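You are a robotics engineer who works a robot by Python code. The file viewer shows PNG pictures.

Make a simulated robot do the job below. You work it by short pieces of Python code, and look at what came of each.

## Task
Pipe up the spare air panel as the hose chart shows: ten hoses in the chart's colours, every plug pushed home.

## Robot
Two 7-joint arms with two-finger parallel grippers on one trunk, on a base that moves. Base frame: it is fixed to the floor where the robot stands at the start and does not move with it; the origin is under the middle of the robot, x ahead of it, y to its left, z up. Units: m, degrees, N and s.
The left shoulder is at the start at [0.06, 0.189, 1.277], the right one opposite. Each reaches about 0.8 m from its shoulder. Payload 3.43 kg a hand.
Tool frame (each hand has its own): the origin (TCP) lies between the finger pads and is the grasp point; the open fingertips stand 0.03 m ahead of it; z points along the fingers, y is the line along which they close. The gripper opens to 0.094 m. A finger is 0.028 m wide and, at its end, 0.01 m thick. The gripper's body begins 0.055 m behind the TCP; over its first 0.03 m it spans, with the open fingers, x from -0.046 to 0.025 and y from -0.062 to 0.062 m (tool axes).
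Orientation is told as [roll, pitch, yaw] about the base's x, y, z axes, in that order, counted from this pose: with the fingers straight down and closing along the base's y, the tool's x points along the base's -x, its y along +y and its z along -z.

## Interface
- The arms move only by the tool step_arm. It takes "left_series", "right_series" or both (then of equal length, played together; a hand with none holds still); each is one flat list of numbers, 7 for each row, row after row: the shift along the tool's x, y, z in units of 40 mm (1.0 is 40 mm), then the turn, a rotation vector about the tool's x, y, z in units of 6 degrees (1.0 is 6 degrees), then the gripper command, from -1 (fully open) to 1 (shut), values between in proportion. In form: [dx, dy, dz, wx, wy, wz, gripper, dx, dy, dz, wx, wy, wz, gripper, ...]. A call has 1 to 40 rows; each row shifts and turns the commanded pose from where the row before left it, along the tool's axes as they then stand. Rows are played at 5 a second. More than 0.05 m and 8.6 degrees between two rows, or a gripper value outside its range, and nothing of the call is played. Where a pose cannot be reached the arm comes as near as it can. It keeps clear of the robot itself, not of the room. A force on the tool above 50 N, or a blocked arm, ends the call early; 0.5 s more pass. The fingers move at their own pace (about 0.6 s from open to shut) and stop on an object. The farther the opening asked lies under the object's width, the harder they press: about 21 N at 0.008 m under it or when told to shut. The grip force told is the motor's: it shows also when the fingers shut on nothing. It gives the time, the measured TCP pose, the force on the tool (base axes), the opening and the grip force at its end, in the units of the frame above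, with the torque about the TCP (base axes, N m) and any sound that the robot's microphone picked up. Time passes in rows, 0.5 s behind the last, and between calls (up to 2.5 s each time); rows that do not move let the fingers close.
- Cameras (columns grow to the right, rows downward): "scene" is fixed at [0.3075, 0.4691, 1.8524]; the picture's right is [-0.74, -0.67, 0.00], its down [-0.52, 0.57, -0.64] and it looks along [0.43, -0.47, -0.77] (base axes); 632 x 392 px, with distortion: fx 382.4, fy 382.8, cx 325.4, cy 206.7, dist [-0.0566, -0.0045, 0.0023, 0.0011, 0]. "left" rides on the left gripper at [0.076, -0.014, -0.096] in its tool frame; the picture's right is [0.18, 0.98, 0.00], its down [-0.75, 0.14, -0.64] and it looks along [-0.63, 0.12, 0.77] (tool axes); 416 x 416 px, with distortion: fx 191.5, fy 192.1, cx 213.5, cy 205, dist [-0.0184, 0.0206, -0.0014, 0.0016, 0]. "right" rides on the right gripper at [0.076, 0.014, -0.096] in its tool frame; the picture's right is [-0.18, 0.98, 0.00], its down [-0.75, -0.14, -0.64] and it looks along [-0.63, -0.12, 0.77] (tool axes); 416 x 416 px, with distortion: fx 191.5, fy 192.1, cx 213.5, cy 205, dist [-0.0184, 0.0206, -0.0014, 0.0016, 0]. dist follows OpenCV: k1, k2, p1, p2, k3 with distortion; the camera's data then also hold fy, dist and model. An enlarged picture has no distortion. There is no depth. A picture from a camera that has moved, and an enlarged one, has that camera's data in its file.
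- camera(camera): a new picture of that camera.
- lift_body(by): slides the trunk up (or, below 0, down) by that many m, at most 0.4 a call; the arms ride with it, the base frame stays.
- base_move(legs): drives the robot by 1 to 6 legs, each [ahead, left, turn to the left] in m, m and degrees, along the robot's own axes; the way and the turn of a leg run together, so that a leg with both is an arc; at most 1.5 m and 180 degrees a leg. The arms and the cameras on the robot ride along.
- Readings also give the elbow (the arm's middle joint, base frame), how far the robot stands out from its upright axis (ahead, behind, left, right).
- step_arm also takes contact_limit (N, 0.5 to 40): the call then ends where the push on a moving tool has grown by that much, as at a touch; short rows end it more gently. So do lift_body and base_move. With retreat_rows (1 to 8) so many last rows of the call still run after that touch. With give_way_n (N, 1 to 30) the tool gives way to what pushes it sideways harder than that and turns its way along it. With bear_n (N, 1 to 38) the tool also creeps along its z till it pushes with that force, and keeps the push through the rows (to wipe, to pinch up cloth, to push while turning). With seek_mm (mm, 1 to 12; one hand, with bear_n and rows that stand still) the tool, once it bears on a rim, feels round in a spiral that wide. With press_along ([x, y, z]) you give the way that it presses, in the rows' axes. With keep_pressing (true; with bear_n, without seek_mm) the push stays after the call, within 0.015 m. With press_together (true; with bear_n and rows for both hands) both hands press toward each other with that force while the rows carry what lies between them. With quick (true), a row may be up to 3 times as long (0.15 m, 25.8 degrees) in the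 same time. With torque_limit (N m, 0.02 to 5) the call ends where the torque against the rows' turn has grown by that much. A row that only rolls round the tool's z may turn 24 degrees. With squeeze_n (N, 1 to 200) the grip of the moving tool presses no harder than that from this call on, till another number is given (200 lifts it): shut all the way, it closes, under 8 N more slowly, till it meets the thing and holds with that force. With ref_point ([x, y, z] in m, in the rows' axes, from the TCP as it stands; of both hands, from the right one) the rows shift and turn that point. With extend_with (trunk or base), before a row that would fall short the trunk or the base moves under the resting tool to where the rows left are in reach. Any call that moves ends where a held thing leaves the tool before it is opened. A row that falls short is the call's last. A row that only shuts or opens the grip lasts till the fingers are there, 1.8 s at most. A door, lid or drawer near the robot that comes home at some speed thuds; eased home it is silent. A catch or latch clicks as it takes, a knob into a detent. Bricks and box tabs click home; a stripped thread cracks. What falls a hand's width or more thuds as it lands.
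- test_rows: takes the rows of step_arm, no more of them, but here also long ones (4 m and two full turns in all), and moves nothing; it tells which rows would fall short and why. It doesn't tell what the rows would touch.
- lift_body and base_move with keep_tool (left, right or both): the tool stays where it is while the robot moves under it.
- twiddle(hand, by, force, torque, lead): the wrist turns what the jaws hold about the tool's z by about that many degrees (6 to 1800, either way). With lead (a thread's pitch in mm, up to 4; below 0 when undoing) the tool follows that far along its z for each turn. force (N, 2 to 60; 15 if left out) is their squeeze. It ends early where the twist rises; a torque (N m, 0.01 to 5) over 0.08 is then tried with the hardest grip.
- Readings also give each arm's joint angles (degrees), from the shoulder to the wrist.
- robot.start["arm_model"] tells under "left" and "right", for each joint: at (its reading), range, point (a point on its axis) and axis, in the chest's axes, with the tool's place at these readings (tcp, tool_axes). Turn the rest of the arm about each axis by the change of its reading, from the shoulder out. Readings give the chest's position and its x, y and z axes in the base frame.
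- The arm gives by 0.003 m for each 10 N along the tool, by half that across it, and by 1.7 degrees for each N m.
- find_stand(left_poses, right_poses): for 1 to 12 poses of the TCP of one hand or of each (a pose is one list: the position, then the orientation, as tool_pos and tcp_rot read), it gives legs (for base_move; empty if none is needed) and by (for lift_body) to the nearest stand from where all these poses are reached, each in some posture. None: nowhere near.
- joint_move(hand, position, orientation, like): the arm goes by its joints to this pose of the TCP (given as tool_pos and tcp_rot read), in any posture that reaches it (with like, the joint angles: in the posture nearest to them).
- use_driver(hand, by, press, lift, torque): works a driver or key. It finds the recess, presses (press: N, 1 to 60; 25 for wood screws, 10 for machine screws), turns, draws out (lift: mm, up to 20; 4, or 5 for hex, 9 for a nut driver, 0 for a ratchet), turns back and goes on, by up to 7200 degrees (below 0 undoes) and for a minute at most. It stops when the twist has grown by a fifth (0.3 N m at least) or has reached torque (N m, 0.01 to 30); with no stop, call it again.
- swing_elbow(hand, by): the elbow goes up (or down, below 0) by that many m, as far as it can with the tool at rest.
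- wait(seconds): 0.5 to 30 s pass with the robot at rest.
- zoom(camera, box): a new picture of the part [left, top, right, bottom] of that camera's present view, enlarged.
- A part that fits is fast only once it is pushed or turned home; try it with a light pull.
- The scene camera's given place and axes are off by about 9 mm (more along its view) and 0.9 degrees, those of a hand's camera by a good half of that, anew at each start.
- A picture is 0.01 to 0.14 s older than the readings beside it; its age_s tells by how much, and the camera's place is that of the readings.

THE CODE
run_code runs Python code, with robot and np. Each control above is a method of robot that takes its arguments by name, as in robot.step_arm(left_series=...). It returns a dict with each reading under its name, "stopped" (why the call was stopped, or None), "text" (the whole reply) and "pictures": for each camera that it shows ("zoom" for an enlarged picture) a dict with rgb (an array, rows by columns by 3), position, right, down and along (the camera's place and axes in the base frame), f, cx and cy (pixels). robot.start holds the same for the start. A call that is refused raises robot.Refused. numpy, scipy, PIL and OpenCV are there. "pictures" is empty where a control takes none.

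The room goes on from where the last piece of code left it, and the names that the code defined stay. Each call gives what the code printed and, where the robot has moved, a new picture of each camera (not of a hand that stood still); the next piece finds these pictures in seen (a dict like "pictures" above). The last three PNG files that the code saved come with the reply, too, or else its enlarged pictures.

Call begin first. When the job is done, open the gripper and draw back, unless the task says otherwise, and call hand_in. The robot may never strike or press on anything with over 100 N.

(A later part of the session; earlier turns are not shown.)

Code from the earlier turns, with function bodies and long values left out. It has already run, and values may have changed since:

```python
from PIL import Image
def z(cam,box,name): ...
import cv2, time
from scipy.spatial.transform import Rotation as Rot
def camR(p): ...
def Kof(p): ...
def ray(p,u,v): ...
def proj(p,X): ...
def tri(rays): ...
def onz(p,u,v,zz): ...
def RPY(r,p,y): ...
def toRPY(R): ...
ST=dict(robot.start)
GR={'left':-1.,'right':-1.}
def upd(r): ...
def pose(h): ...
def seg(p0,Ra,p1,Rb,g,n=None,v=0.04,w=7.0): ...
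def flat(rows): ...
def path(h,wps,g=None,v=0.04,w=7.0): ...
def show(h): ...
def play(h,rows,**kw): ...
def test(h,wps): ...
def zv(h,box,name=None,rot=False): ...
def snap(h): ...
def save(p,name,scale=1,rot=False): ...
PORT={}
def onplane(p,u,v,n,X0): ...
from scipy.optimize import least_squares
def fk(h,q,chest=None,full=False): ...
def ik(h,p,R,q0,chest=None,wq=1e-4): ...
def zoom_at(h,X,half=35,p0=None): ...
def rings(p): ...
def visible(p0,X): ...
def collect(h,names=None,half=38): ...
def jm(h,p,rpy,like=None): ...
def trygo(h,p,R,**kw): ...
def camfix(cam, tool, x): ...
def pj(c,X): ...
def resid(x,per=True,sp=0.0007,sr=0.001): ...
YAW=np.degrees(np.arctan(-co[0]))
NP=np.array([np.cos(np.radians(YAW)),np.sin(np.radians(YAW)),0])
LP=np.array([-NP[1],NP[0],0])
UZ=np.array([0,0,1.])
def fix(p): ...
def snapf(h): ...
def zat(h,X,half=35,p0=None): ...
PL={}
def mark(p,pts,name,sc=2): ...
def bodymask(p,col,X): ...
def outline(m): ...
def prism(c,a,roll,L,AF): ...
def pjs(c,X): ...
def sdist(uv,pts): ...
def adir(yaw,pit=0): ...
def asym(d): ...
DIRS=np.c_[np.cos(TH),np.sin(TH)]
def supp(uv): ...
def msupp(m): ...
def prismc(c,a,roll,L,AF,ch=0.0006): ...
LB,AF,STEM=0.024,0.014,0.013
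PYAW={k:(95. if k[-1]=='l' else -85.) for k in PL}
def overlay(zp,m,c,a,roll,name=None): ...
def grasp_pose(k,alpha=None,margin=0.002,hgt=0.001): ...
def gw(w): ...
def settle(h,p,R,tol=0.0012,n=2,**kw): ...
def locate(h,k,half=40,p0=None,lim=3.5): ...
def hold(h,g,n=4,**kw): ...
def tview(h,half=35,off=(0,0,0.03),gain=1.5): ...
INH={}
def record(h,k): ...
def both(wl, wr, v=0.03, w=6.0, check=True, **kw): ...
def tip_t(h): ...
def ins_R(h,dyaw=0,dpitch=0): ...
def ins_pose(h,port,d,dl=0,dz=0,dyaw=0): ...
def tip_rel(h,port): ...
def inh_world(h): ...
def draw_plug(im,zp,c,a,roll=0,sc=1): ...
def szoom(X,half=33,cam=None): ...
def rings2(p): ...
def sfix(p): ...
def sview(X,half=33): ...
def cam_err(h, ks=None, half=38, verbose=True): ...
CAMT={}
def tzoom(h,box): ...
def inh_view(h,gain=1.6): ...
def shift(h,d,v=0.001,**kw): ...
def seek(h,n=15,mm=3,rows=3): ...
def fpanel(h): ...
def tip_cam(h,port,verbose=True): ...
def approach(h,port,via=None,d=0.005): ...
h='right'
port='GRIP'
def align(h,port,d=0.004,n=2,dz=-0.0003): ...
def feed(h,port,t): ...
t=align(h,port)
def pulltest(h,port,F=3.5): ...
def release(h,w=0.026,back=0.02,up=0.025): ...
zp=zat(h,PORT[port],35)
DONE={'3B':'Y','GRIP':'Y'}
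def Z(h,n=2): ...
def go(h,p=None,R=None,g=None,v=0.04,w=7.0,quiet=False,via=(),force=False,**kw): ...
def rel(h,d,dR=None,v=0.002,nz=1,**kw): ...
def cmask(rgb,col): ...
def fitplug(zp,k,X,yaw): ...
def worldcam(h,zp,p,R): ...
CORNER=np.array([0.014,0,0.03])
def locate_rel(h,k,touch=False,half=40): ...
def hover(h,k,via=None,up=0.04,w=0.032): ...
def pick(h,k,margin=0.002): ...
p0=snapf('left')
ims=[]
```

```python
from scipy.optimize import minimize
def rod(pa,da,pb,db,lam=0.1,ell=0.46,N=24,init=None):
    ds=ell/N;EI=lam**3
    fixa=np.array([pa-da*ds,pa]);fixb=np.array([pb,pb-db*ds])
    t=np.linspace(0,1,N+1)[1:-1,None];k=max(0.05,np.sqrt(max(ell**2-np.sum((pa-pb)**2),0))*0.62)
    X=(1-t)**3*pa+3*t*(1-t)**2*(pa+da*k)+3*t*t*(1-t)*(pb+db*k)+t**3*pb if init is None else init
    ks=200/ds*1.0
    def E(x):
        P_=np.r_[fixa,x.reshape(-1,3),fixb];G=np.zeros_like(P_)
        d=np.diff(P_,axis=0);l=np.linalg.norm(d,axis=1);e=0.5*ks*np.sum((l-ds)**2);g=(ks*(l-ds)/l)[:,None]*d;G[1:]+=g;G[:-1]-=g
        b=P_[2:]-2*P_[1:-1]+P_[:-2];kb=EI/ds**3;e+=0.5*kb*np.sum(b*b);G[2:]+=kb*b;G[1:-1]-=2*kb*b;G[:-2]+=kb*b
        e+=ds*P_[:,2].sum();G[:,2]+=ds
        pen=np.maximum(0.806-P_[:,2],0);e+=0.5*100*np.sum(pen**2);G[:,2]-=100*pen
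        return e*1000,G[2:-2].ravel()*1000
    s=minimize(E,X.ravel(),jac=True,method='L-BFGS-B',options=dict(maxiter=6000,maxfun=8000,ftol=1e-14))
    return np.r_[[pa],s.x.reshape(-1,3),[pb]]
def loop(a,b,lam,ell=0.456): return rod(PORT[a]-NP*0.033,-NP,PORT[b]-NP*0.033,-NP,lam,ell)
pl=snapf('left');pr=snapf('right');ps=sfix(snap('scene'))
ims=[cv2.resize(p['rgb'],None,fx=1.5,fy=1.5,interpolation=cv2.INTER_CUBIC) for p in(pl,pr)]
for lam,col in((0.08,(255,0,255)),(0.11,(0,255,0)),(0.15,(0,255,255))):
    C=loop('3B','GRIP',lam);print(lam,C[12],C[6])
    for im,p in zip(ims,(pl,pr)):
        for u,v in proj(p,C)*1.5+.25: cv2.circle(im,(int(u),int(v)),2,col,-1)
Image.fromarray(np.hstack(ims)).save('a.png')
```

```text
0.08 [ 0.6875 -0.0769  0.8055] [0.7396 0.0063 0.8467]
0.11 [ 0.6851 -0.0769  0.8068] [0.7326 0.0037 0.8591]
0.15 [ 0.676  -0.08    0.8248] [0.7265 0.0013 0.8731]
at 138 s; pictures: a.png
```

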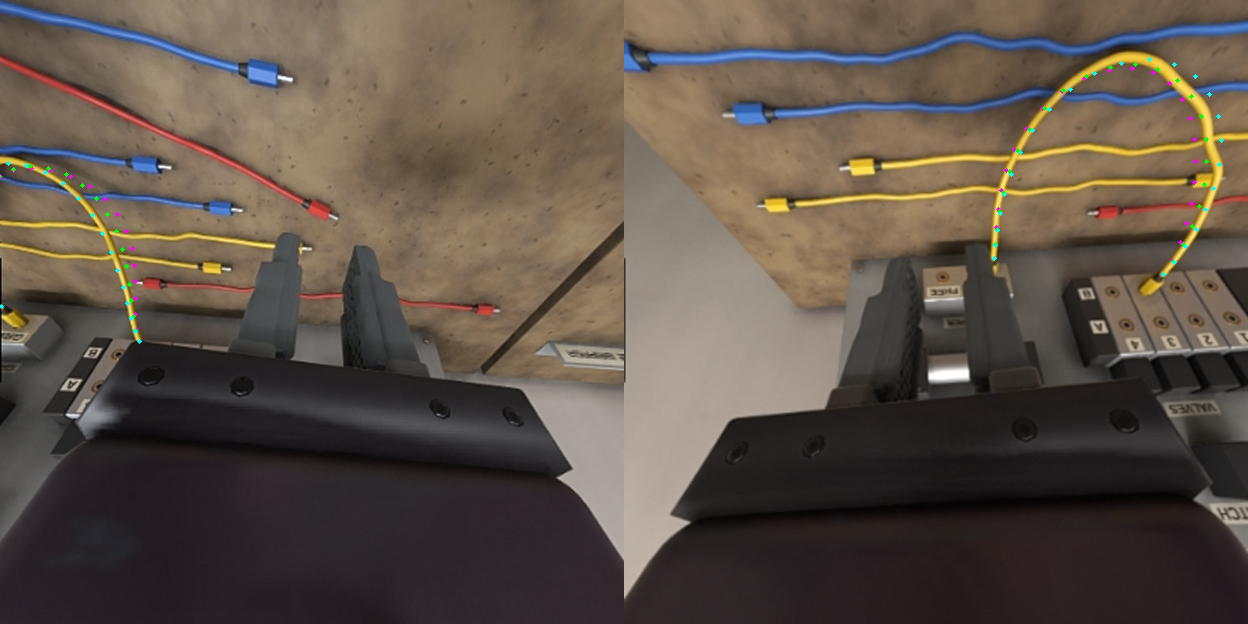

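```python
CONN={'done':('3B','GRIP'),'a':('ROUT','P'),'b':('TEST','SWITCH'),'c':('1A','DOWN'),'d':('1B','UP'),'e':('SHUT','2A'),'f':('OPEN','2B'),'g':('3A','FREE'),'h':('4A','EOUT'),'i':('4B','EIN')}
def dens(C,n=4): 
    t=np.linspace(0,len(C)-1,(len(C)-1)*n+1);return np.array([np.interp(t,np.arange(len(C)),C[:,j]) for j in range(3)]).T
LOOP={}
for k,(a,b) in CONN.items():
    C=loop(a,b,0.14);LOOP[k]=dens(np.r_[[PORT[a]],C,[PORT[b]]])
def boxes(h):
    sg=-1 if h=='left' else 1
    return [((-.014,-.023,0),(.014,.023,.03)),((-.016,-.033,-.055),(.016,.033,0)),((-.025,-.062,-.085),(.025,.062,-.055)),((-.027,-.045,-.125),(.027,.045,-.085)),((-.05,-.02,-.125),(-.025,.02,-.075)),((-.046,-.046,-.26),(.046,.046,-.125)),((.068,sg*.016-.017,-.125),(.102,sg*.016+.017,-.09)),((.04,sg*.01-.012,-.15),(.085,sg*.01+.012,-.11))]
def clear(h,p,R,pts):
    Q=(pts-p)@R;best=(9,-1)
    for i,(lo,hi) in enumerate(boxes(h)):
        d=np.maximum(np.array(lo)-Q,Q-np.array(hi));dd=np.linalg.norm(np.maximum(d,0),axis=1)+np.minimum(d.max(1),0)
        if dd.min()<best[0]: best=(dd.min(),i)
    return best[0]-0.003,best[1]
def nomR(roll=0,al=25): return Rot.from_rotvec(NP*np.radians(roll)).as_matrix()@RPY(0,-al,YAW)
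CT=np.array([-0.002,0,0.030]);AT=np.array([-0.9063,0,0.4226])
for k,(a,b) in CONN.items():
    if k=='done': continue
    for h,port in(('left',a),('right',b)):
        R=nomR();s_=''
        for k2 in CONN:
            if k2==k: continue
            c=min(clear(h,PORT[port]-NP*d-R@(CT+AT*0.012),R,LOOP[k2]) for d in(0,0.01,0.02))
            if c[0]<0.012: s_+=' %s:%d(%d)'%(k2,c[0]*1000,c[1])
        print(k,port,s_)
im=np.full((900,900,3),255,np.uint8)
cols={'a':(220,0,0),'b':(220,0,0),'c':(0,0,220),'e':(0,0,220),'g':(0,0,220),'h':(0,0,220)}
for k,C in LOOP.items():
    l=(C-PORT['3B'])@LP;n=(C-PORT['3B'])@NP
    for P_ in(np.c_[480-l*1200,450-(C[:,2]-0.8)*1200],np.c_[480-l*1200,520-n*1200]):
        cv2.polylines(im,[P_.astype(np.int32)],False,cols.get(k,(200,160,0)),3,cv2.LINE_AA);cv2.putText(im,k,tuple(P_[len(P_)//2].astype(int)+[0,15]),0,0.6,(0,0,0),1)
for k,X in PORT.items(): cv2.putText(im,k,(int(480-(X-PORT['3B'])@LP*1200)-10,int(450-(X[2]-.8)*1200)-6),0,0.45,(0,0,0),1)
Image.fromarray(im).save('a.png')
```

```text
a ROUT  f:-17(3)
a P  b:0(6) c:7(1) e:-11(5)
b TEST  f:-18(3)
b SWITCH 
c 1A  b:-16(3)
c DOWN 
d 1B  a:5(1) b:-23(5) c:-17(1) e:2(1) f:8(0)
d UP 
e SHUT 
e 2A  b:-22(3)
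f OPEN 
f 2B  b:-33(5) c:0(1) d:4(0) e:-17(1) g:4(1)
g 3A  b:-17(3)
g FREE  d:-30(5) h:0(2) i:-7(2)
h 4A  c:7(6)
h EOUT  c:-5(2) d:-11(2)
i 4B  c:-8(6) d:8(2) g:1(1) h:-17(1)
i EIN  d:-15(2)
at 138 s; pictures: a.png
```

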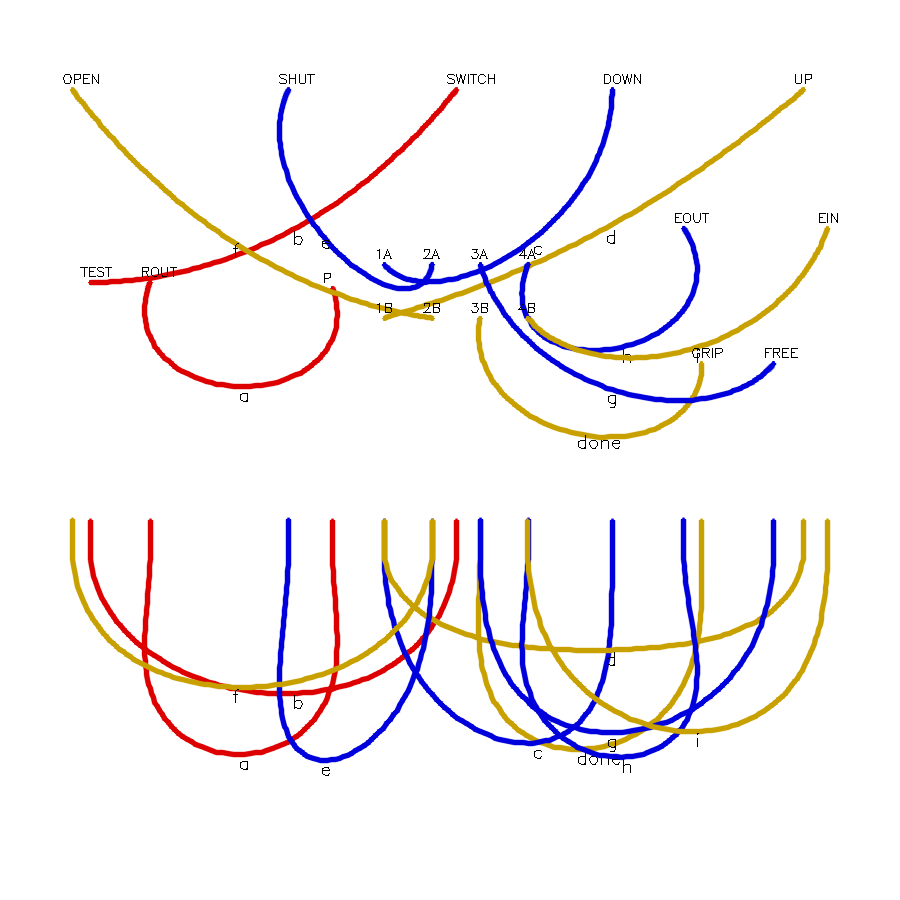

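```python
ims=[]
for h,k in(('left','B1l'),('right','B1r')):
    ims.append(hover(h,k)[3])
Image.fromarray(np.hstack(ims)).save('a.png')
```

```text
Traceback (most recent call last):
  File "code47", line 4, in <module>
    ims.append(hover(h,k)[3])
               ~~~~~^^^^^
  File "code44", line 48, in hover
    go(h,p+UZ*up,R,g=gw(w),via=via if via is not None else [(p+UZ*0.11,R)])
    ~~^^^^^^^^^^^^^^^^^^^^^^^^^^^^^^^^^^^^^^^^^^^^^^^^^^^^^^^^^^^^^^^^^^^^^
  File "code44", line 9, in go
    if 'every row is in reach' not in t and not force: raise RuntimeError(t)
                                                       ^^^^^^^^^^^^^^^^^^^^^
RuntimeError: left hand would fall short: row 14 (row 14: joint 6 at its end (1 is at the shoulder); short by 0.006 m and 3.0 degrees; another posture of the arm reaches the last pose; with extend_with the robot looks for a place from which the rows are in reach)
at 138 s; pictures: scene
```

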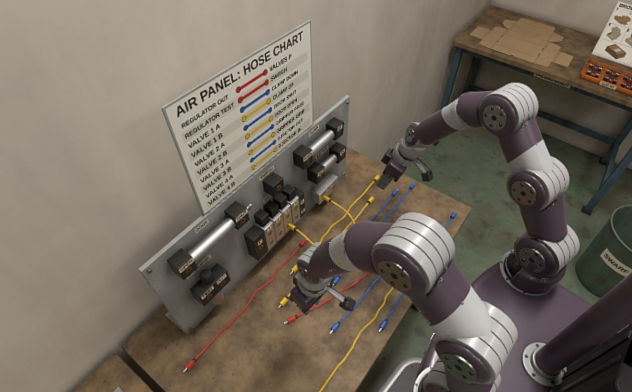

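```python
r=upd(robot.lift_body(by=0.05));print(ST['chest position'])
ims=[]
for h,k in(('left','B1l'),('right','B1r')):
    ims.append(hover(h,k)[3])
Image.fromarray(np.hstack(ims)).save('a.png')
```

```text
[0.1816, -0.0008, 1.2261]
left t 143.5 [0.696, 0.0827, 0.8758] [0.1, -24.9, 94.8] F [0.0, 0.6, -0.6] w 0.0318 gf 0.0 q [-22.6, 72.0, 12.6, 59.1, -28.2, 51.9, 138.2] stop None
  B1l [0.6936 0.0971 0.807 ] 94.8 rms 5.18 moved [-0.2 -0.9  0. ]
right t 148.4 [0.7385, -0.3853, 0.8769] [0.3, -25.3, -85.9] F [0.4, 0.0, 0.3] w 0.0317 gf 0.1 q [12.4, 68.7, 21.3, 51.8, -41.8, 37.9, 107.0] stop None
  B1r [ 0.7372 -0.3997  0.807 ] -85.2 rms 1.3 moved [-0.9  0.8  0. ]
at 148 s; pictures: scene, right, left, a.png
```

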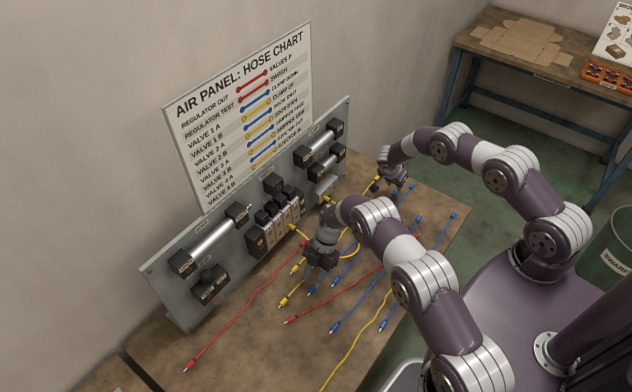

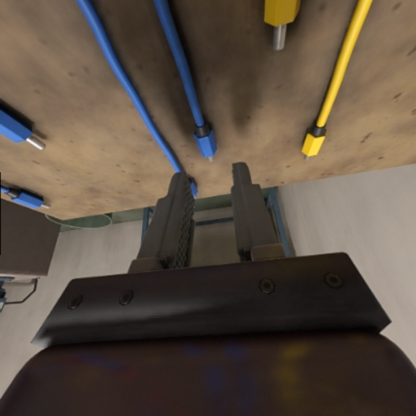

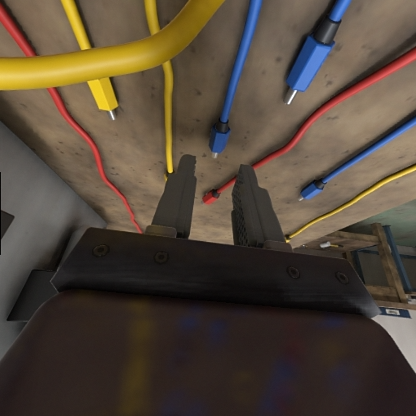

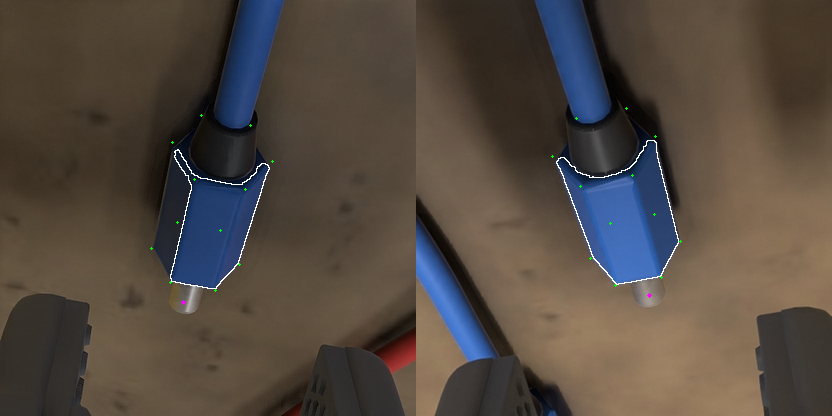

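```python
def cmask(rgb,col):
    rgb=cv2.GaussianBlur(rgb,(0,0),0.8)
    hsv=cv2.cvtColor(rgb,cv2.COLOR_RGB2HSV);H,Sa,V=[hsv[...,i].astype(int) for i in range(3)]
    if col=='Y': m=(H>=17)&(H<=33)&(Sa>175)&(V>35)
    if col=='R': m=((H<=6)|(H>=172))&(Sa>140)&(V>30)
    if col=='B': m=(H>=100)&(H<=125)&(Sa>80)&(V>30)
    return m.astype(np.uint8)
locate_rel('left','B1l')
i1=pick('left','B1l');i2=pick('right','B1r')
Image.fromarray(np.vstack([i1,i2])).save('a.png')
```

```text
B1l [0.6936 0.0971 0.807 ] 95.2 rms 3.89 moved [-0.2 -0.9  0. ]
STOPPED stopped in row 7 (left hand): the force on the tool changed by as much as was asked; the commanded pose now lies on the row's line, as far along as the tool got
  B1l [0.6927 0.097  0.807 ] 95.4 rms 5.69 moved [-0.9 -0.1  0. ]
Traceback (most recent call last):
  File "code49", line 10, in <module>
    i1=pick('left','B1l');i2=pick('right','B1r')
  File "code44", line 59, in pick
    if e>4: Image.fromarray(im).save('err.png');raise RuntimeError('bad fit')
                                                ^^^^^^^^^^^^^^^^^^^^^^^^^^^^^
RuntimeError: bad fit
at 152 s; pictures: scene, left, err.png
```

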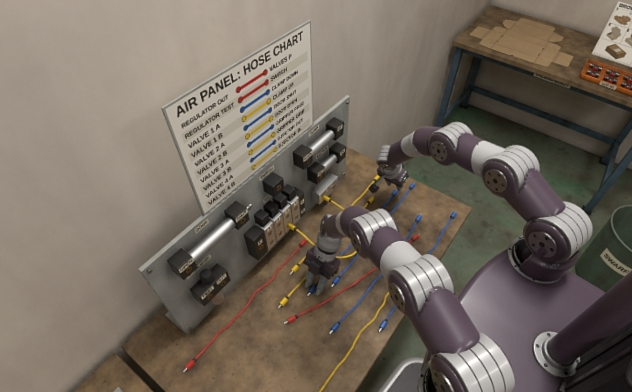

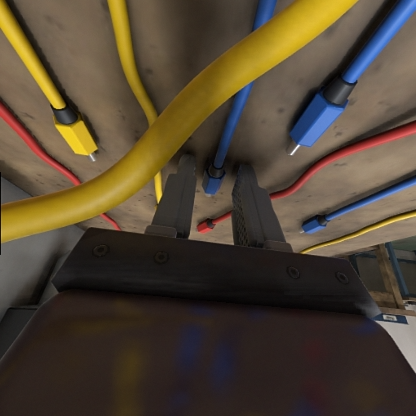

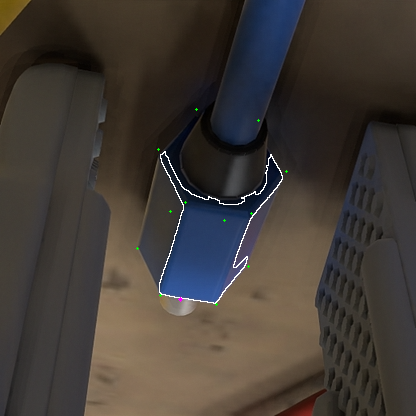

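```python
def fitplug(zp,k,X,yaw):
    m=bodymask(zp,k[0],X)
    if m is None: return 99,X,yaw,zp['rgb']
    hs=msupp(m);yy,xx=np.nonzero(m);c0=onz(zp,xx.mean(),yy.mean(),0.807)
    a0=adir(np.radians(yaw));use=np.ones(len(DIRS),bool)
    vd=c0-zp['position'];vd/=np.linalg.norm(vd)
    if vd@a0>0.25:
        uv=pjs(zp,np.array([c0,c0-a0*0.01]));b=uv[1]-uv[0];b/=np.linalg.norm(b);use=DIRS@b<0.35
    f=lambda x:(supp(pjs(zp,prismc(np.r_[x[:2],0.807],adir(x[2]),0,LB,AF)))-hs)[use]
    s=least_squares(f,np.r_[c0[:2],np.radians(yaw)],x_scale=[.001,.001,.05],loss='soft_l1')
    s=least_squares(f,s.x,x_scale=[.001,.001,.05],loss='cauchy',f_scale=1.5)
    e=np.median(np.abs(s.fun))*1.5;c=np.r_[s.x[:2],0.807]
    return e,c,np.degrees(s.x[2]),overlay(zp,m,c,adir(s.x[2]),0)
i1=pick('left','B1l');i2=pick('right','B1r')
Image.fromarray(np.vstack([i1,i2])).save('a.png')
```

```text
STOPPED stopped in row 8 (left hand): the force on the tool changed by as much as was asked; the commanded pose now lies on the row's line, as far along as the tool got
  B1l [0.6917 0.0958 0.807 ] 93.8 rms 0.77 moved [-2.  -1.3  0. ]
  corner z 0.8001 axial err -0.6 lat 3.8 yaw -1.5
STOPPED stopped in row 7 (left hand): the force on the tool changed by as much as was asked; the commanded pose now lies on the row's line, as far along as the tool got
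  B1l [0.6928 0.0959 0.807 ] 93.9 rms 0.88 moved [1.1 0.2 0. ]
  corner z 0.8006 axial err -0.4 lat -0.6 yaw 0.3
  in hand left [-0.0025  0.0006  0.0301] [-0.9071  0.      0.421 ] width 0.0149 grip 20.9
STOPPED stopped in row 6 (right hand): the force on the tool changed by as much as was asked; the commanded pose now lies on the row's line, as far along as the tool got
  B1r [ 0.7378 -0.3979  0.807 ] -84.7 rms 1.37 moved [0.6 1.8 0. ]
  corner z 0.8002 axial err -0.2 lat -0.7 yaw 0.8
  in hand right [-0.0026  0.      0.0303] [-0.9048  0.      0.4258] width 0.0148 grip 21.2
at 164 s; pictures: scene, right, left, a.png
```

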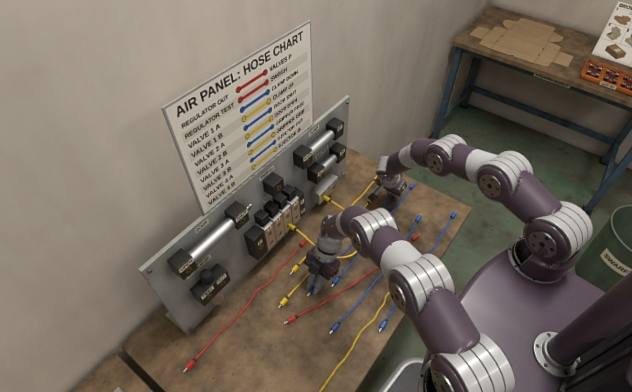

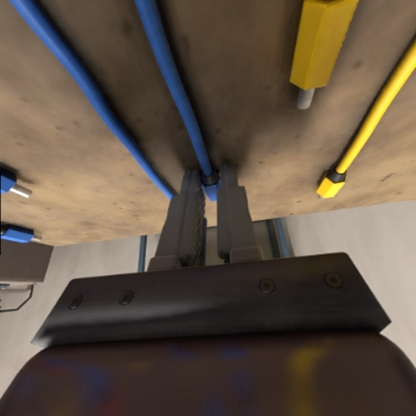

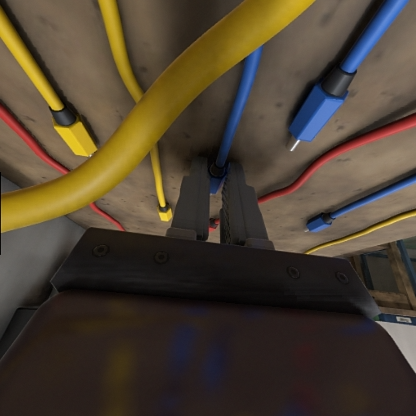

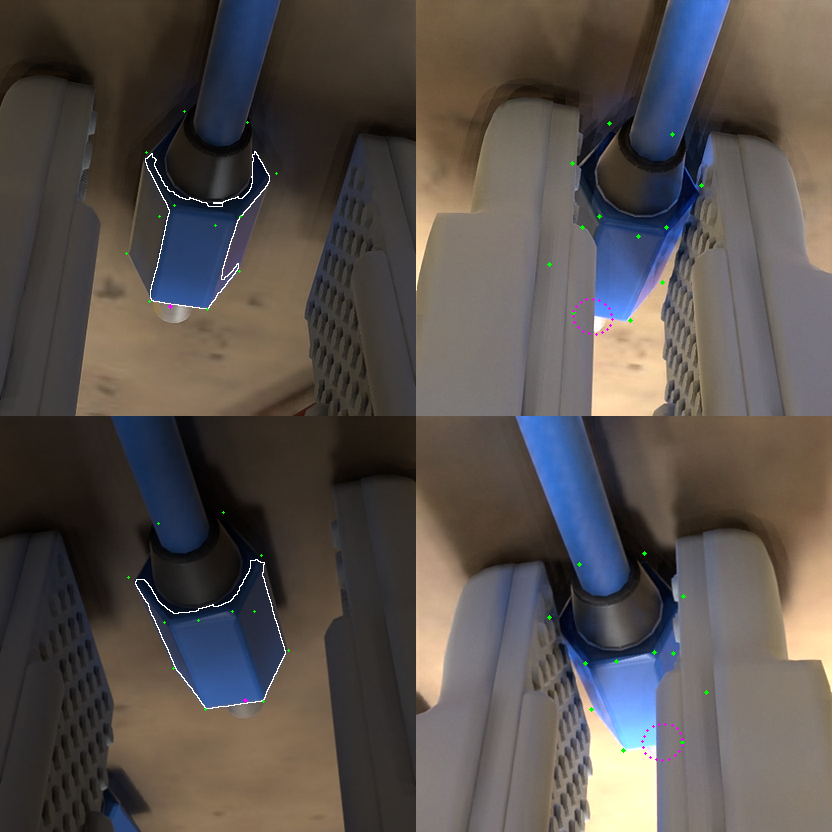

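```python
def both(wl,wr,v=0.03,w=6.0,check=True,**kw):
    pl,Rl=pose('left');pr,Rr=pose('right');L=[];Rw=[]
    for (p1,R1),(p2,R2) in zip(wl,wr):
        p1=pl if p1 is None else np.array(p1,float);R1=Rl if R1 is None else R1
        p2=pr if p2 is None else np.array(p2,float);R2=Rr if R2 is None else R2
        n=max(len(seg(pl,Rl,p1,R1,0,v=v,w=w)),len(seg(pr,Rr,p2,R2,0,v=v,w=w)))
        L+=seg(pl,Rl,p1,R1,GR['left'],n=n);Rw+=seg(pr,Rr,p2,R2,GR['right'],n=n)
        pl,Rl,pr,Rr=p1,R1,p2,R2
    L+=Z('left');Rw+=Z('right')
    for i in range(0,len(L),40):
        if check:
            t=robot.test_rows(left_series=flat(L[i:i+40]),right_series=flat(Rw[i:i+40]))['text']
            if 'every row is in reach' not in t: raise RuntimeError(t)
        r=upd(robot.step_arm(left_series=flat(L[i:i+40]),right_series=flat(Rw[i:i+40]),**kw))
        if r['stopped']: print('STOPPED',r['stopped']);break
    show('left');show('right');return r
pl,Rl=pose('left');pr,Rr=pose('right')
both([(pl+[0,-0.001,0.03],None),(pl+[-0.05,-0.002,0.04],None),(pl+[-0.12,-0.005,0.05],None)],[(pr+[0,0.001,0.03],None),(pr+[-0.05,0.002,0.04],None),(pr+[-0.12,0.005,0.05],None)],v=0.012)
a=z('scene',[270,160,430,300],'a.png')
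```

```text
left t 166.9 [0.5733, 0.0778, 0.8833] [-0.2, -24.9, 93.7] F [0.3, -0.2, -0.5] w 0.0148 gf 20.9 q [-30.3, 50.9, 30.5, 83.2, -37.1, 35.6, 158.2] stop None
right t 166.9 [0.6176, -0.3793, 0.8816] [0.0, -25.1, -85.5] F [0.3, -0.1, 0.6] w 0.0148 gf 20.9 q [15.6, 40.3, 51.7, 68.8, -68.4, 25.4, 134.2] stop None
a.png (389, 632, 3) {'position': array([0.3075, 0.4691, 1.8524]), 'right': array([-0.7419, -0.6705,  0.    ]), 'down': array([-0.5161,  0.5711, -0.6384]), 'along': array([ 0.428 , -0.4737, -0.7697]), 'f': 1059.2, 'cx': 247.4, 'cy': 130.0, 'age_s': 0.045}
at 167 s; pictures: scene, right, left, a.png
```

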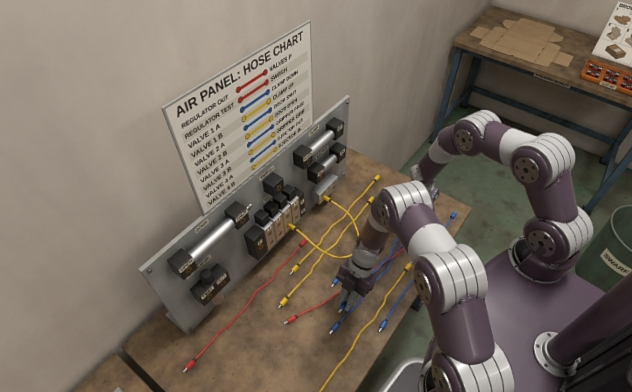

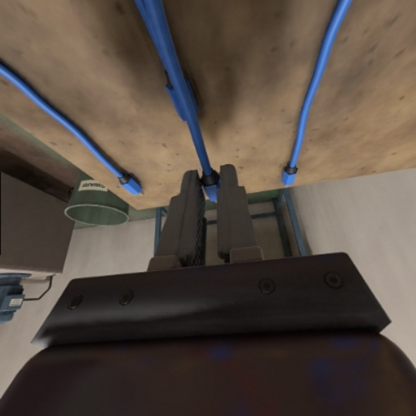

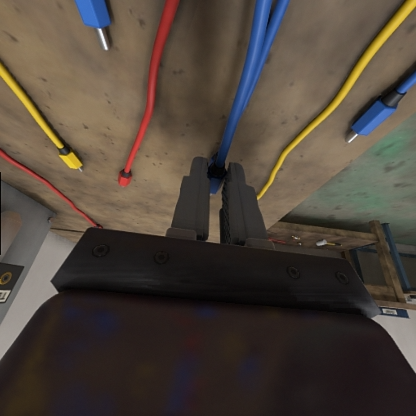

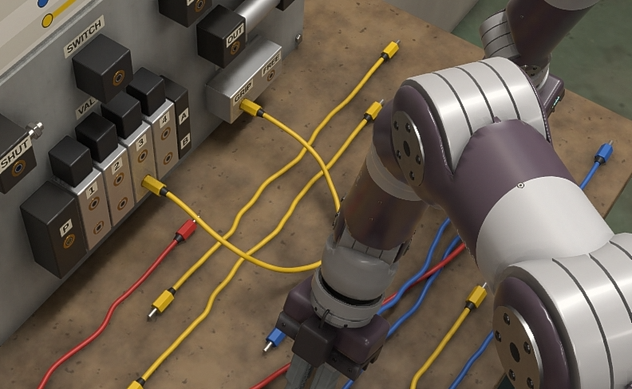

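```python
def stage_poses(pa,pb,d=0.11,sep=0.24,zmin=0.99):
    la=(PORT[pa]-PORT[pb])@LP;ex=max(0,sep-la)/2
    za=max(zmin,PORT[pa][2]+0.02);zb=max(zmin,PORT[pb][2]+0.02)
    return ins_pose('left',pa,d,ex,za-PORT[pa][2]),ins_pose('right',pb,d,-ex,zb-PORT[pb][2])
def raise_turn(z=1.03,sep=0.37,x=None,yc=None,ang=50):
    pl,Rl=pose('left');pr,Rr=pose('right');m=(pl+pr)/2;u=(pl-pr);u[2]=0;dd=np.linalg.norm(u);u/=dd
    m1=m.copy();m1[2]=0.95
    m2=m.copy();m2[2]=z
    if x is not None: m2[0]=x
    if yc is not None: m2[1]=yc
    both([(m1+u*(dd-0.03)/2,None),(m2+LP*sep/2,RPY(0,-25,YAW+ang))],[(m1-u*(dd-0.03)/2,None),(m2-LP*sep/2,RPY(0,-25,YAW-ang))])
raise_turn(z=1.06,x=0.64,yc=-0.11)
r=upd(robot.lift_body(by=-0.07))
L1,R1=stage_poses('3A','FREE')
both([L1],[R1])
Image.fromarray(np.hstack([inh_view('left'),inh_view('right')])).save('a.png')
```

```text
left t 169.5 [0.6234, 0.0716, 1.0598] [0.0, -24.9, 55.3] F [0.2, -0.3, 0.2] w 0.0148 gf 20.5 q [-29.3, 24.3, 23.8, 99.5, -43.1, 38.0, 120.3] stop None
right t 169.5 [0.6542, -0.295, 1.0628] [0.0, -25.0, -44.3] F [-0.3, -0.5, -0.4] w 0.0148 gf 20.5 q [7.0, 15.5, 33.4, 100.1, -55.4, 18.2, 88.8] stop None
left t 174.3 [0.719, 0.0059, 1.0153] [0.2, -24.8, 5.5] F [-0.7, 0.5, 0.7] w 0.0148 gf 20.8 q [-26.0, 33.9, 13.0, 91.3, -33.3, 23.7, 60.0] stop None
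right t 174.3 [0.7383, -0.2384, 1.0174] [0.3, -25.0, 5.5] F [-0.4, -0.8, -0.8] w 0.0148 gf 21.1 q [7.9, 39.0, -3.0, 106.1, 23.8, 14.6, -35.3] stop None
at 174 s; pictures: scene, right, left, a.png
```

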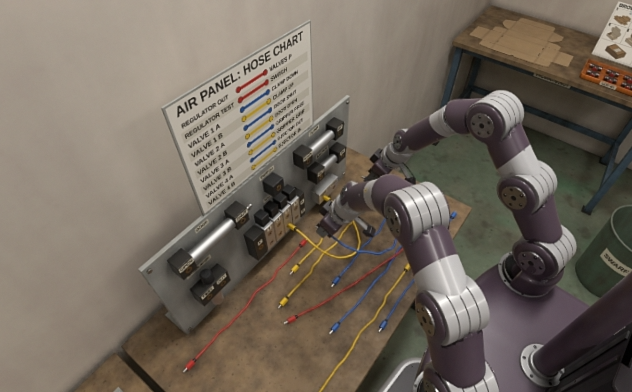

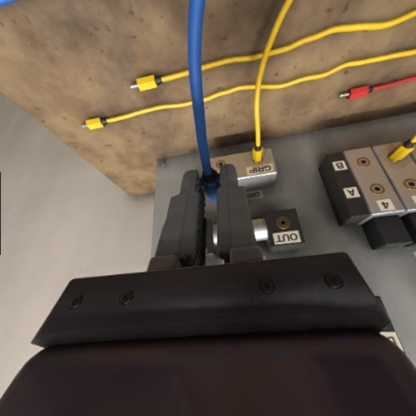

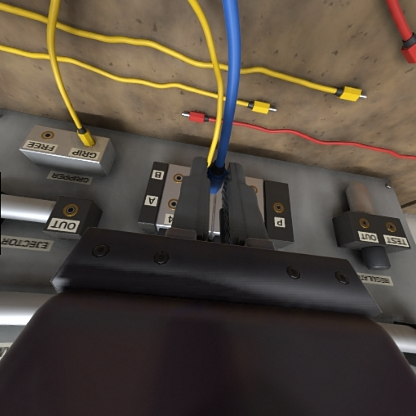

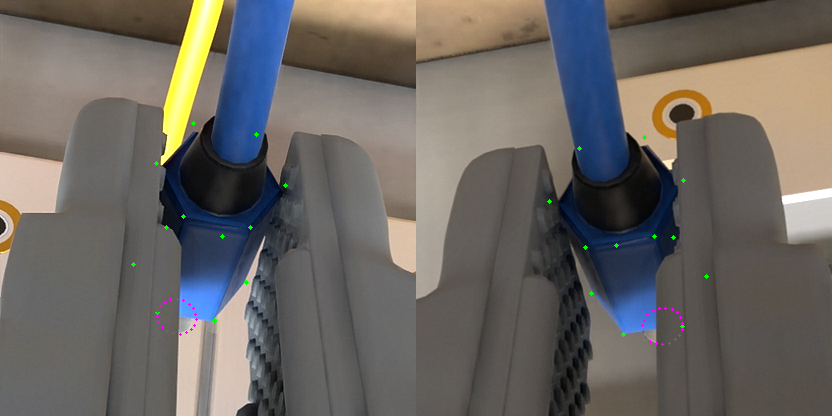

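```python
def heard(r): return [l for l in r['text'].split('\n') if l.startswith('heard')]
def push(h,port,F=16,depth=0.0215):
    t=tip_rel(h,port)/1000
    r=rel(h,NP*(depth-t[0]),v=0.0012,nz=0,contact_limit=F)
    print(' pushed',tip_rel(h,port).round(1),'F',fpanel(h),ST[h+'_tcp_rot'],heard(r),'w',ST[h+'_width']);return r
h,port='left','3A'
p,R=ins_pose(h,port,0.005);go(h,p,R,via=[ins_pose(h,port,0.04,0,0.015)],v=0.02)
t=align(h,port);feed(h,port,t)
i1=inh_view(h)
if tip_rel(h,port)[0]>1.2: r=push(h,port)
Image.fromarray(np.hstack([i1,inh_view(h)])).save('a.png')
```

```text
left t 176.0 [0.8208, 0.0157, 0.9815] [0.2, -24.9, 5.5] F [-0.4, 0.6, -0.3] w 0.0148 gf 21.1 q [-20.1, 56.1, 4.3, 66.6, -20.2, 31.9, 40.8] stop None
 tip [-5.2  0.6 -0.9] rings 5
 tip [-4.6 -0.1  0.7] rings 5
 tip [-3.9 -0.3 -0.4] rings 5
STOPPED stopped in row 8 (left hand): the force on the tool changed by as much as was asked; the commanded pose now lies on the row's line, as far along as the tool got
 fed [ 1.9  0.1 -1.4] F [ 0.3  1.6 -0.1] [0.3, -24.9, 5.6]
STOPPED stopped in row 16 (left hand): the force on the tool changed by as much as was asked; the commanded pose now lies on the row's line, as far along as the tool got
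 pushed [11.8 -0.   0.5] F [-3.6 -0.7 -0.3] [-0.1, -24.6, 5.3] ['heard: snap'] w 0.0148
at 184 s; pictures: scene, left, a.png
```

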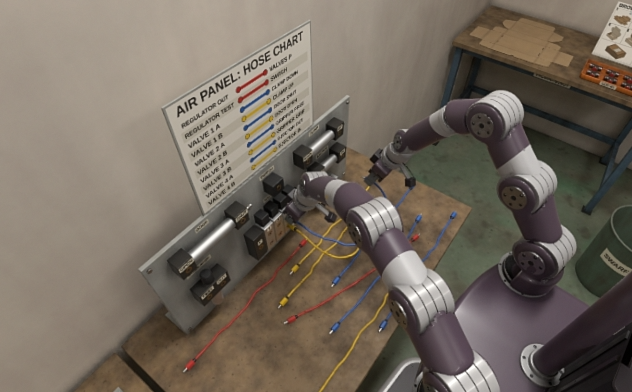

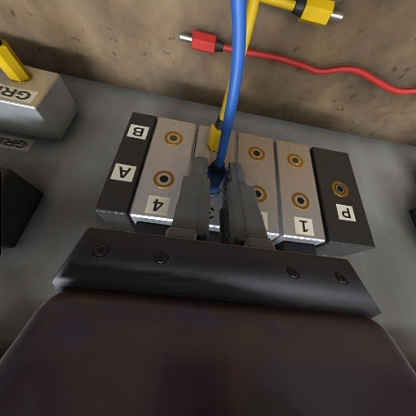

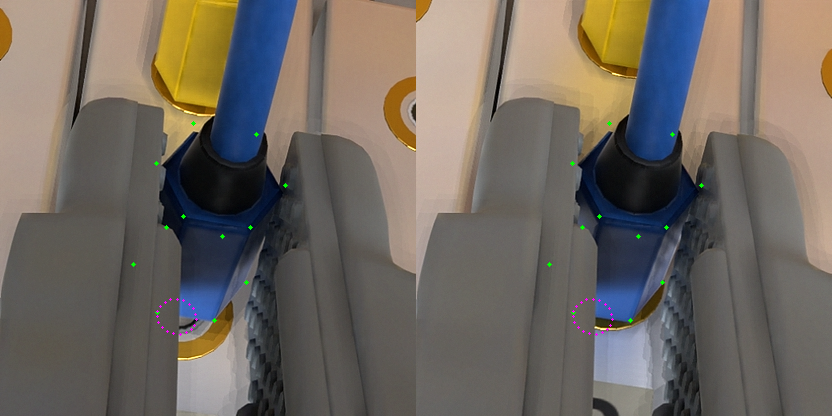

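```python
ok=pulltest(h,port);print(ok)
assert ok
release(h,0.024);DONE[port]='B'
go(h,pose(h)[0]-NP*0.07+UZ*0.07+LP*0.08,None)
def insert(h,port,via=None,R=None):
    p,R=ins_pose(h,port,0.005);go(h,p,R,via=via if via is not None else [ins_pose(h,port,0.035,0,0.02)],v=0.02,contact_limit=8)
    if ST['stopped']: raise RuntimeError('touched on the way')
    return finish(h,port)
def finish(h,port):
    t=align(h,port);feed(h,port,t)
    i1=inh_view(h);ok=False
    if tip_rel(h,port)[0]>0.6:
        r=push(h,port)
        i2=inh_view(h)
        if heard(r) and tip_rel(h,port)[0]>10: ok=pulltest(h,port)
    else: i2=i1
    print(port,'OK' if ok else 'NOT OK')
    if ok: DONE[port]=INH[h]['k'][0]
    return ok,np.hstack([i1,i2])
h,port='right','FREE'
ok,im=insert(h,port)
Image.fromarray(im).save('a.png')
if ok: release(h,0.024);go(h,pose(h)[0]-NP*0.06+UZ*0.08-LP*0.03,None)
```

```text
pull test: F 4.8 depth 11.8 -> 11.8
True
left t 188.7 [0.8175, 0.017, 1.0059] [-0.1, -25.0, 5.2] F [-0.3, -0.9, 0.7] w 0.0236 gf 0.0 q [-20.1, 53.2, 3.9, 67.5, -18.8, 33.8, 39.1] stop None
left t 190.3 [0.7396, 0.0872, 1.0749] [-0.1, -24.8, 5.2] F [0.1, 0.2, 0.4] w 0.0236 gf 0.1 q [-14.7, 27.7, 9.4, 93.5, -18.4, 26.8, 34.8] stop None
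right t 197.3 [0.8423, -0.2258, 0.8974] [-0.1, -25.2, 5.6] F [-0.3, 0.6, 0.6] w 0.0148 gf 21.0 q [5.0, 69.2, -5.3, 73.7, 14.2, 18.0, -23.1] stop None
 tip [-5.   1.1  0.7] rings 0
 tip [-6.1 -1.1 -2.4] rings 0
 tip [-3.1  0.4  0.5] rings 0
STOPPED stopped in row 6 (right hand): the force on the tool changed by as much as was asked; the commanded pose now lies on the row's line, as far along as the tool got
 fed [ 0.6 -0.7  0.3] F [ 1.2 -2.3 -1.5] [-0.2, -25.2, 5.3]
FREE NOT OK
at 200 s; pictures: scene, right, left, a.png
```

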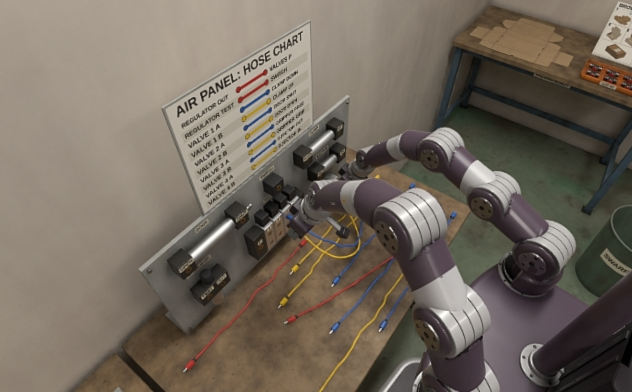

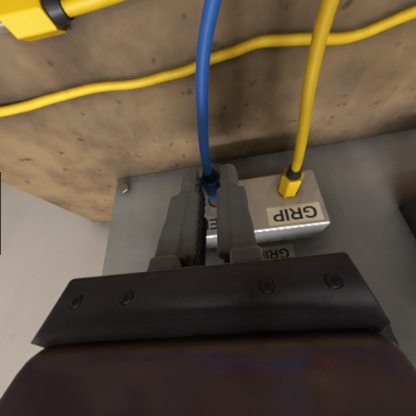

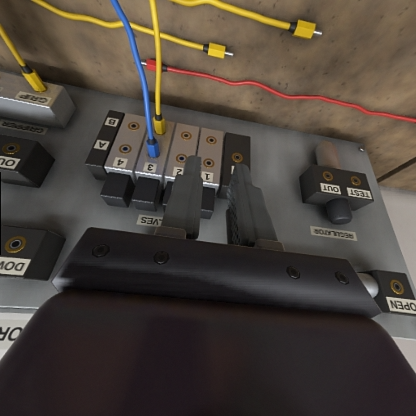

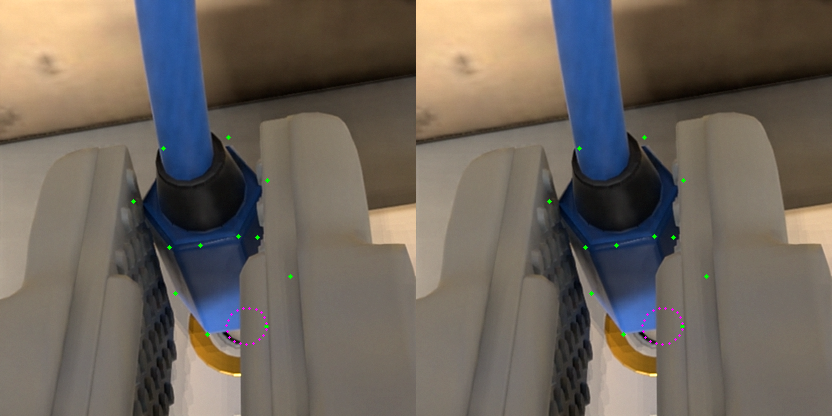

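```python
rel(h,-LP*0.0004-UZ*0.0003)
r=push(h,port)
i2=inh_view(h);Image.fromarray(i2).save('a.png')
if heard(r) and tip_rel(h,port)[0]>10:
    ok=pulltest(h,port);print(ok)
    if ok: DONE[port]='B';release(h,0.024);go(h,pose(h)[0]-NP*0.06+UZ*0.08-LP*0.03,None)
```

```text
STOPPED stopped in row 19 (right hand): the force on the tool changed by as much as was asked; the commanded pose now lies on the row's line, as far along as the tool got
 pushed [10.9 -1.5 -0.8] F [-3.7 -3.5  1.2] [0.1, -24.4, 5.3] ['heard: snap'] w 0.0148
 pull test: F 4.0 depth 10.9 -> 10.8
True
right t 208.8 [0.8407, -0.2289, 0.9238] [0.2, -25.3, 5.4] F [0.3, 0.0, -0.4] w 0.0238 gf 0.1 q [5.3, 65.5, -5.1, 75.2, 14.0, 20.0, -22.9] stop None
right t 210.1 [0.7828, -0.2649, 1.006] [-0.1, -25.0, 5.6] F [-0.5, -0.2, -0.2] w 0.0238 gf 0.1 q [10.4, 46.8, -2.9, 92.4, 19.4, 20.4, -32.8] stop None
at 210 s; pictures: scene, right, a.png
```

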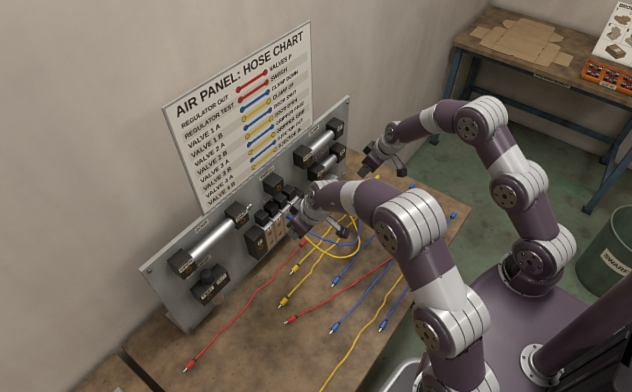

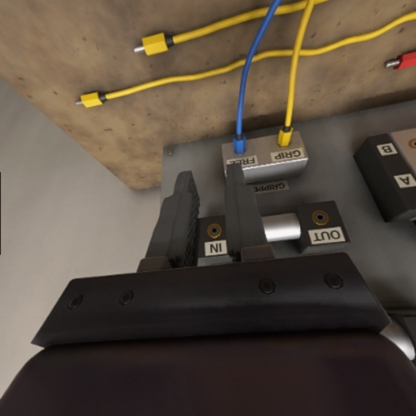

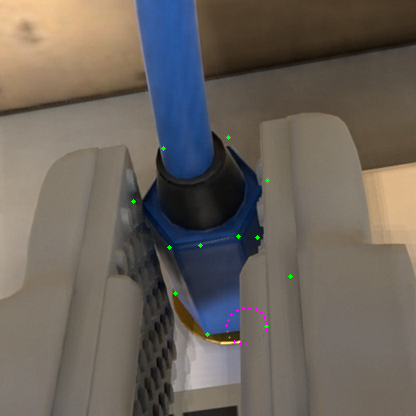

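```python
for k in('B1l','B1r'): PL.pop(k)
HUNG=['done','g']
trygo('left',(0.64,0.26,1.03),RPY(0,-10,10),g=gw(0.032))
p0=snapf('left');ims=[]
for k in ['Y2l','R1l','B2l']:
    ims.append(locate('left',k,40,p0)[1])
p0=snapf('right')
for k in ['Y2r','Y1r']:
    ims.append(locate('right',k,40,p0)[1])
Image.fromarray(cv2.resize(np.hstack(ims),None,fx=.6,fy=.6,interpolation=cv2.INTER_AREA)).save('a.png')
def gclear(k):
    h='left' if k[-1]=='l' else 'right';p,R=grasp_pose(k)
    return {k2:tuple(np.round(np.array(min(clear(h,p+UZ*d,R,LOOP[k2]) for d in(0,0.02,0.04,0.06)))*[1000,1])) for k2 in HUNG}
for k in PL: print(k,PL[k],round(PYAW[k]),{a:(int(b[0]),int(b[1])) for a,b in gclear(k).items()})
```

```text
left t 211.8 [0.6379, 0.2612, 1.0281] [0.0, -10.3, 10.1] F [0.4, 0.6, -0.2] w 0.0318 gf 0.0 q [10.4, 20.8, 13.9, 108.0, 0.1, 26.9, -0.4] stop None
Y2l [0.7317 0.1842 0.807 ] 97.0 rms 0.74 moved [-7.3  5.6 -1. ]
R1l [0.7877 0.4872 0.807 ] 96.7 rms 0.44 moved [-1.4  6.9 -1. ]
B2l [0.6604 0.0252 0.807 ] 96.7 rms 1.39 moved [ 0.4 -0.6  0. ]
Y2r [ 0.7821 -0.3109  0.807 ] -83.2 rms 1.08 moved [-1.7  1.7  0. ]
Y1r [ 0.8328 -0.4141  0.807 ] -84.2 rms 1.12 moved [-2.6  3.6  0. ]
R1l [0.7877 0.4872 0.807 ] 97 {'done': (308, 6), 'g': (309, 6)}
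R1r [ 0.8369 -0.0094  0.807 ] -85 {'done': (-16, 1), 'g': (-13, 4)}
Y1l [0.7865 0.0812 0.807 ] 95 {'done': (-9, 3), 'g': (-20, 3)}
Y1r [ 0.8328 -0.4141  0.807 ] -84 {'done': (87, 6), 'g': (33, 6)}
Y2l [0.7317 0.1842 0.807 ] 97 {'done': (13, 6), 'g': (17, 6)}
Y2r [ 0.7821 -0.3109  0.807 ] -83 {'done': (12, 6), 'g': (13, 2)}
B2l [0.6604 0.0252 0.807 ] 97 {'done': (5, 1), 'g': (-11, 2)}
B2r [ 0.7081 -0.472   0.807 ] -83 {'done': (157, 6), 'g': (118, 6)}
R2l [0.6742 0.2084 0.807 ] 73 {'done': (82, 6), 'g': (94, 6)}
R2r [ 0.5679 -0.2788  0.807 ] -97 {'done': (95, 6), 'g': (85, 6)}
B3l [0.5639 0.1412 0.807 ] 92 {'done': (98, 6), 'g': (109, 6)}
B3r [ 0.6049 -0.3565  0.807 ] -81 {'done': (128, 6), 'g': (114, 6)}
Y4l [0.4814 0.3049 0.808 ] 95 {'done': (243, 6), 'g': (258, 6)}
Y4r [ 0.5326 -0.1684  0.808 ] -85 {'done': (110, 2), 'g': (108, 2)}
B4l [0.4793 0.0392 0.808 ] 95 {'done': (147, 2), 'g': (158, 2)}
B4r [ 0.5315 -0.4458  0.808 ] -85 {'done': (227, 6), 'g': (212, 6)}
at 212 s; pictures: scene, left, a.png
```

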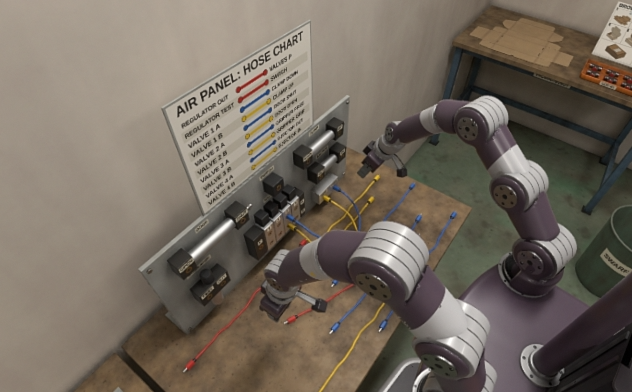

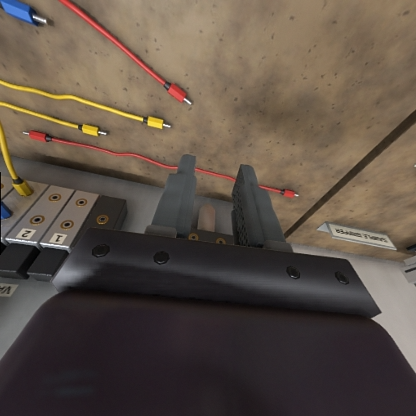

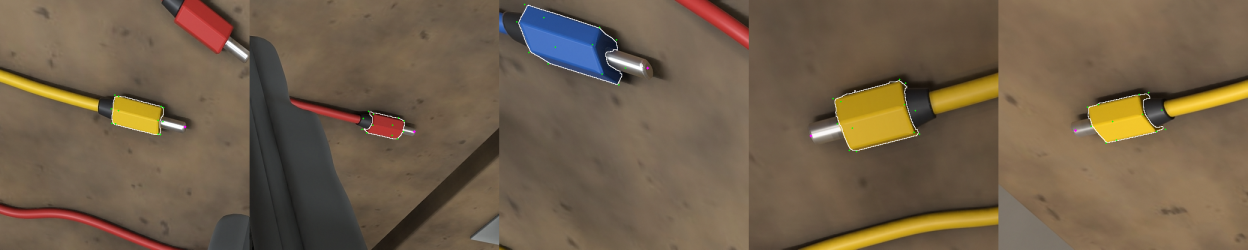

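```python
r=upd(robot.lift_body(by=0.07));print(ST['chest position'])
ims=[]
go('right',(0.74,-0.30,1.04),RPY(0,-20,-30))
for h,k in(('left','Y2l'),('right','Y2r')):
    ims.append(hover(h,k)[3])
Image.fromarray(np.hstack(ims)).save('a.png')
```

```text
[0.1828, 0.0006, 1.2362]
right t 214.9 [0.7382, -0.3021, 1.0416] [-0.1, -19.9, -30.0] F [-0.4, -0.1, 0.2] w 0.0238 gf 0.0 q [10.1, 46.1, 0.2, 96.9, -21.2, 19.1, 39.0] stop None
left t 218.5 [0.7315, 0.1704, 0.8714] [-0.2, -25.0, 97.1] F [-0.2, 0.3, -0.4] w 0.0318 gf 0.0 q [-11.9, 74.2, 15.3, 51.0, -30.4, 52.2, 130.7] stop None
  Y2l [0.7317 0.1834 0.807 ] 95.6 rms 1.02 moved [ 0.  -0.8  0. ]
right t 221.1 [0.7809, -0.2912, 0.8711] [0.1, -25.1, -83.7] F [0.0, 0.0, -0.2] w 0.0319 gf 0.0 q [1.8, 84.0, 0.5, 52.5, -36.4, 45.0, 108.5] stop None
  Y2r [ 0.7825 -0.3097  0.807 ] -84.2 rms 1.0 moved [0.4 1.2 0. ]
at 221 s; pictures: scene, right, left, a.png
```

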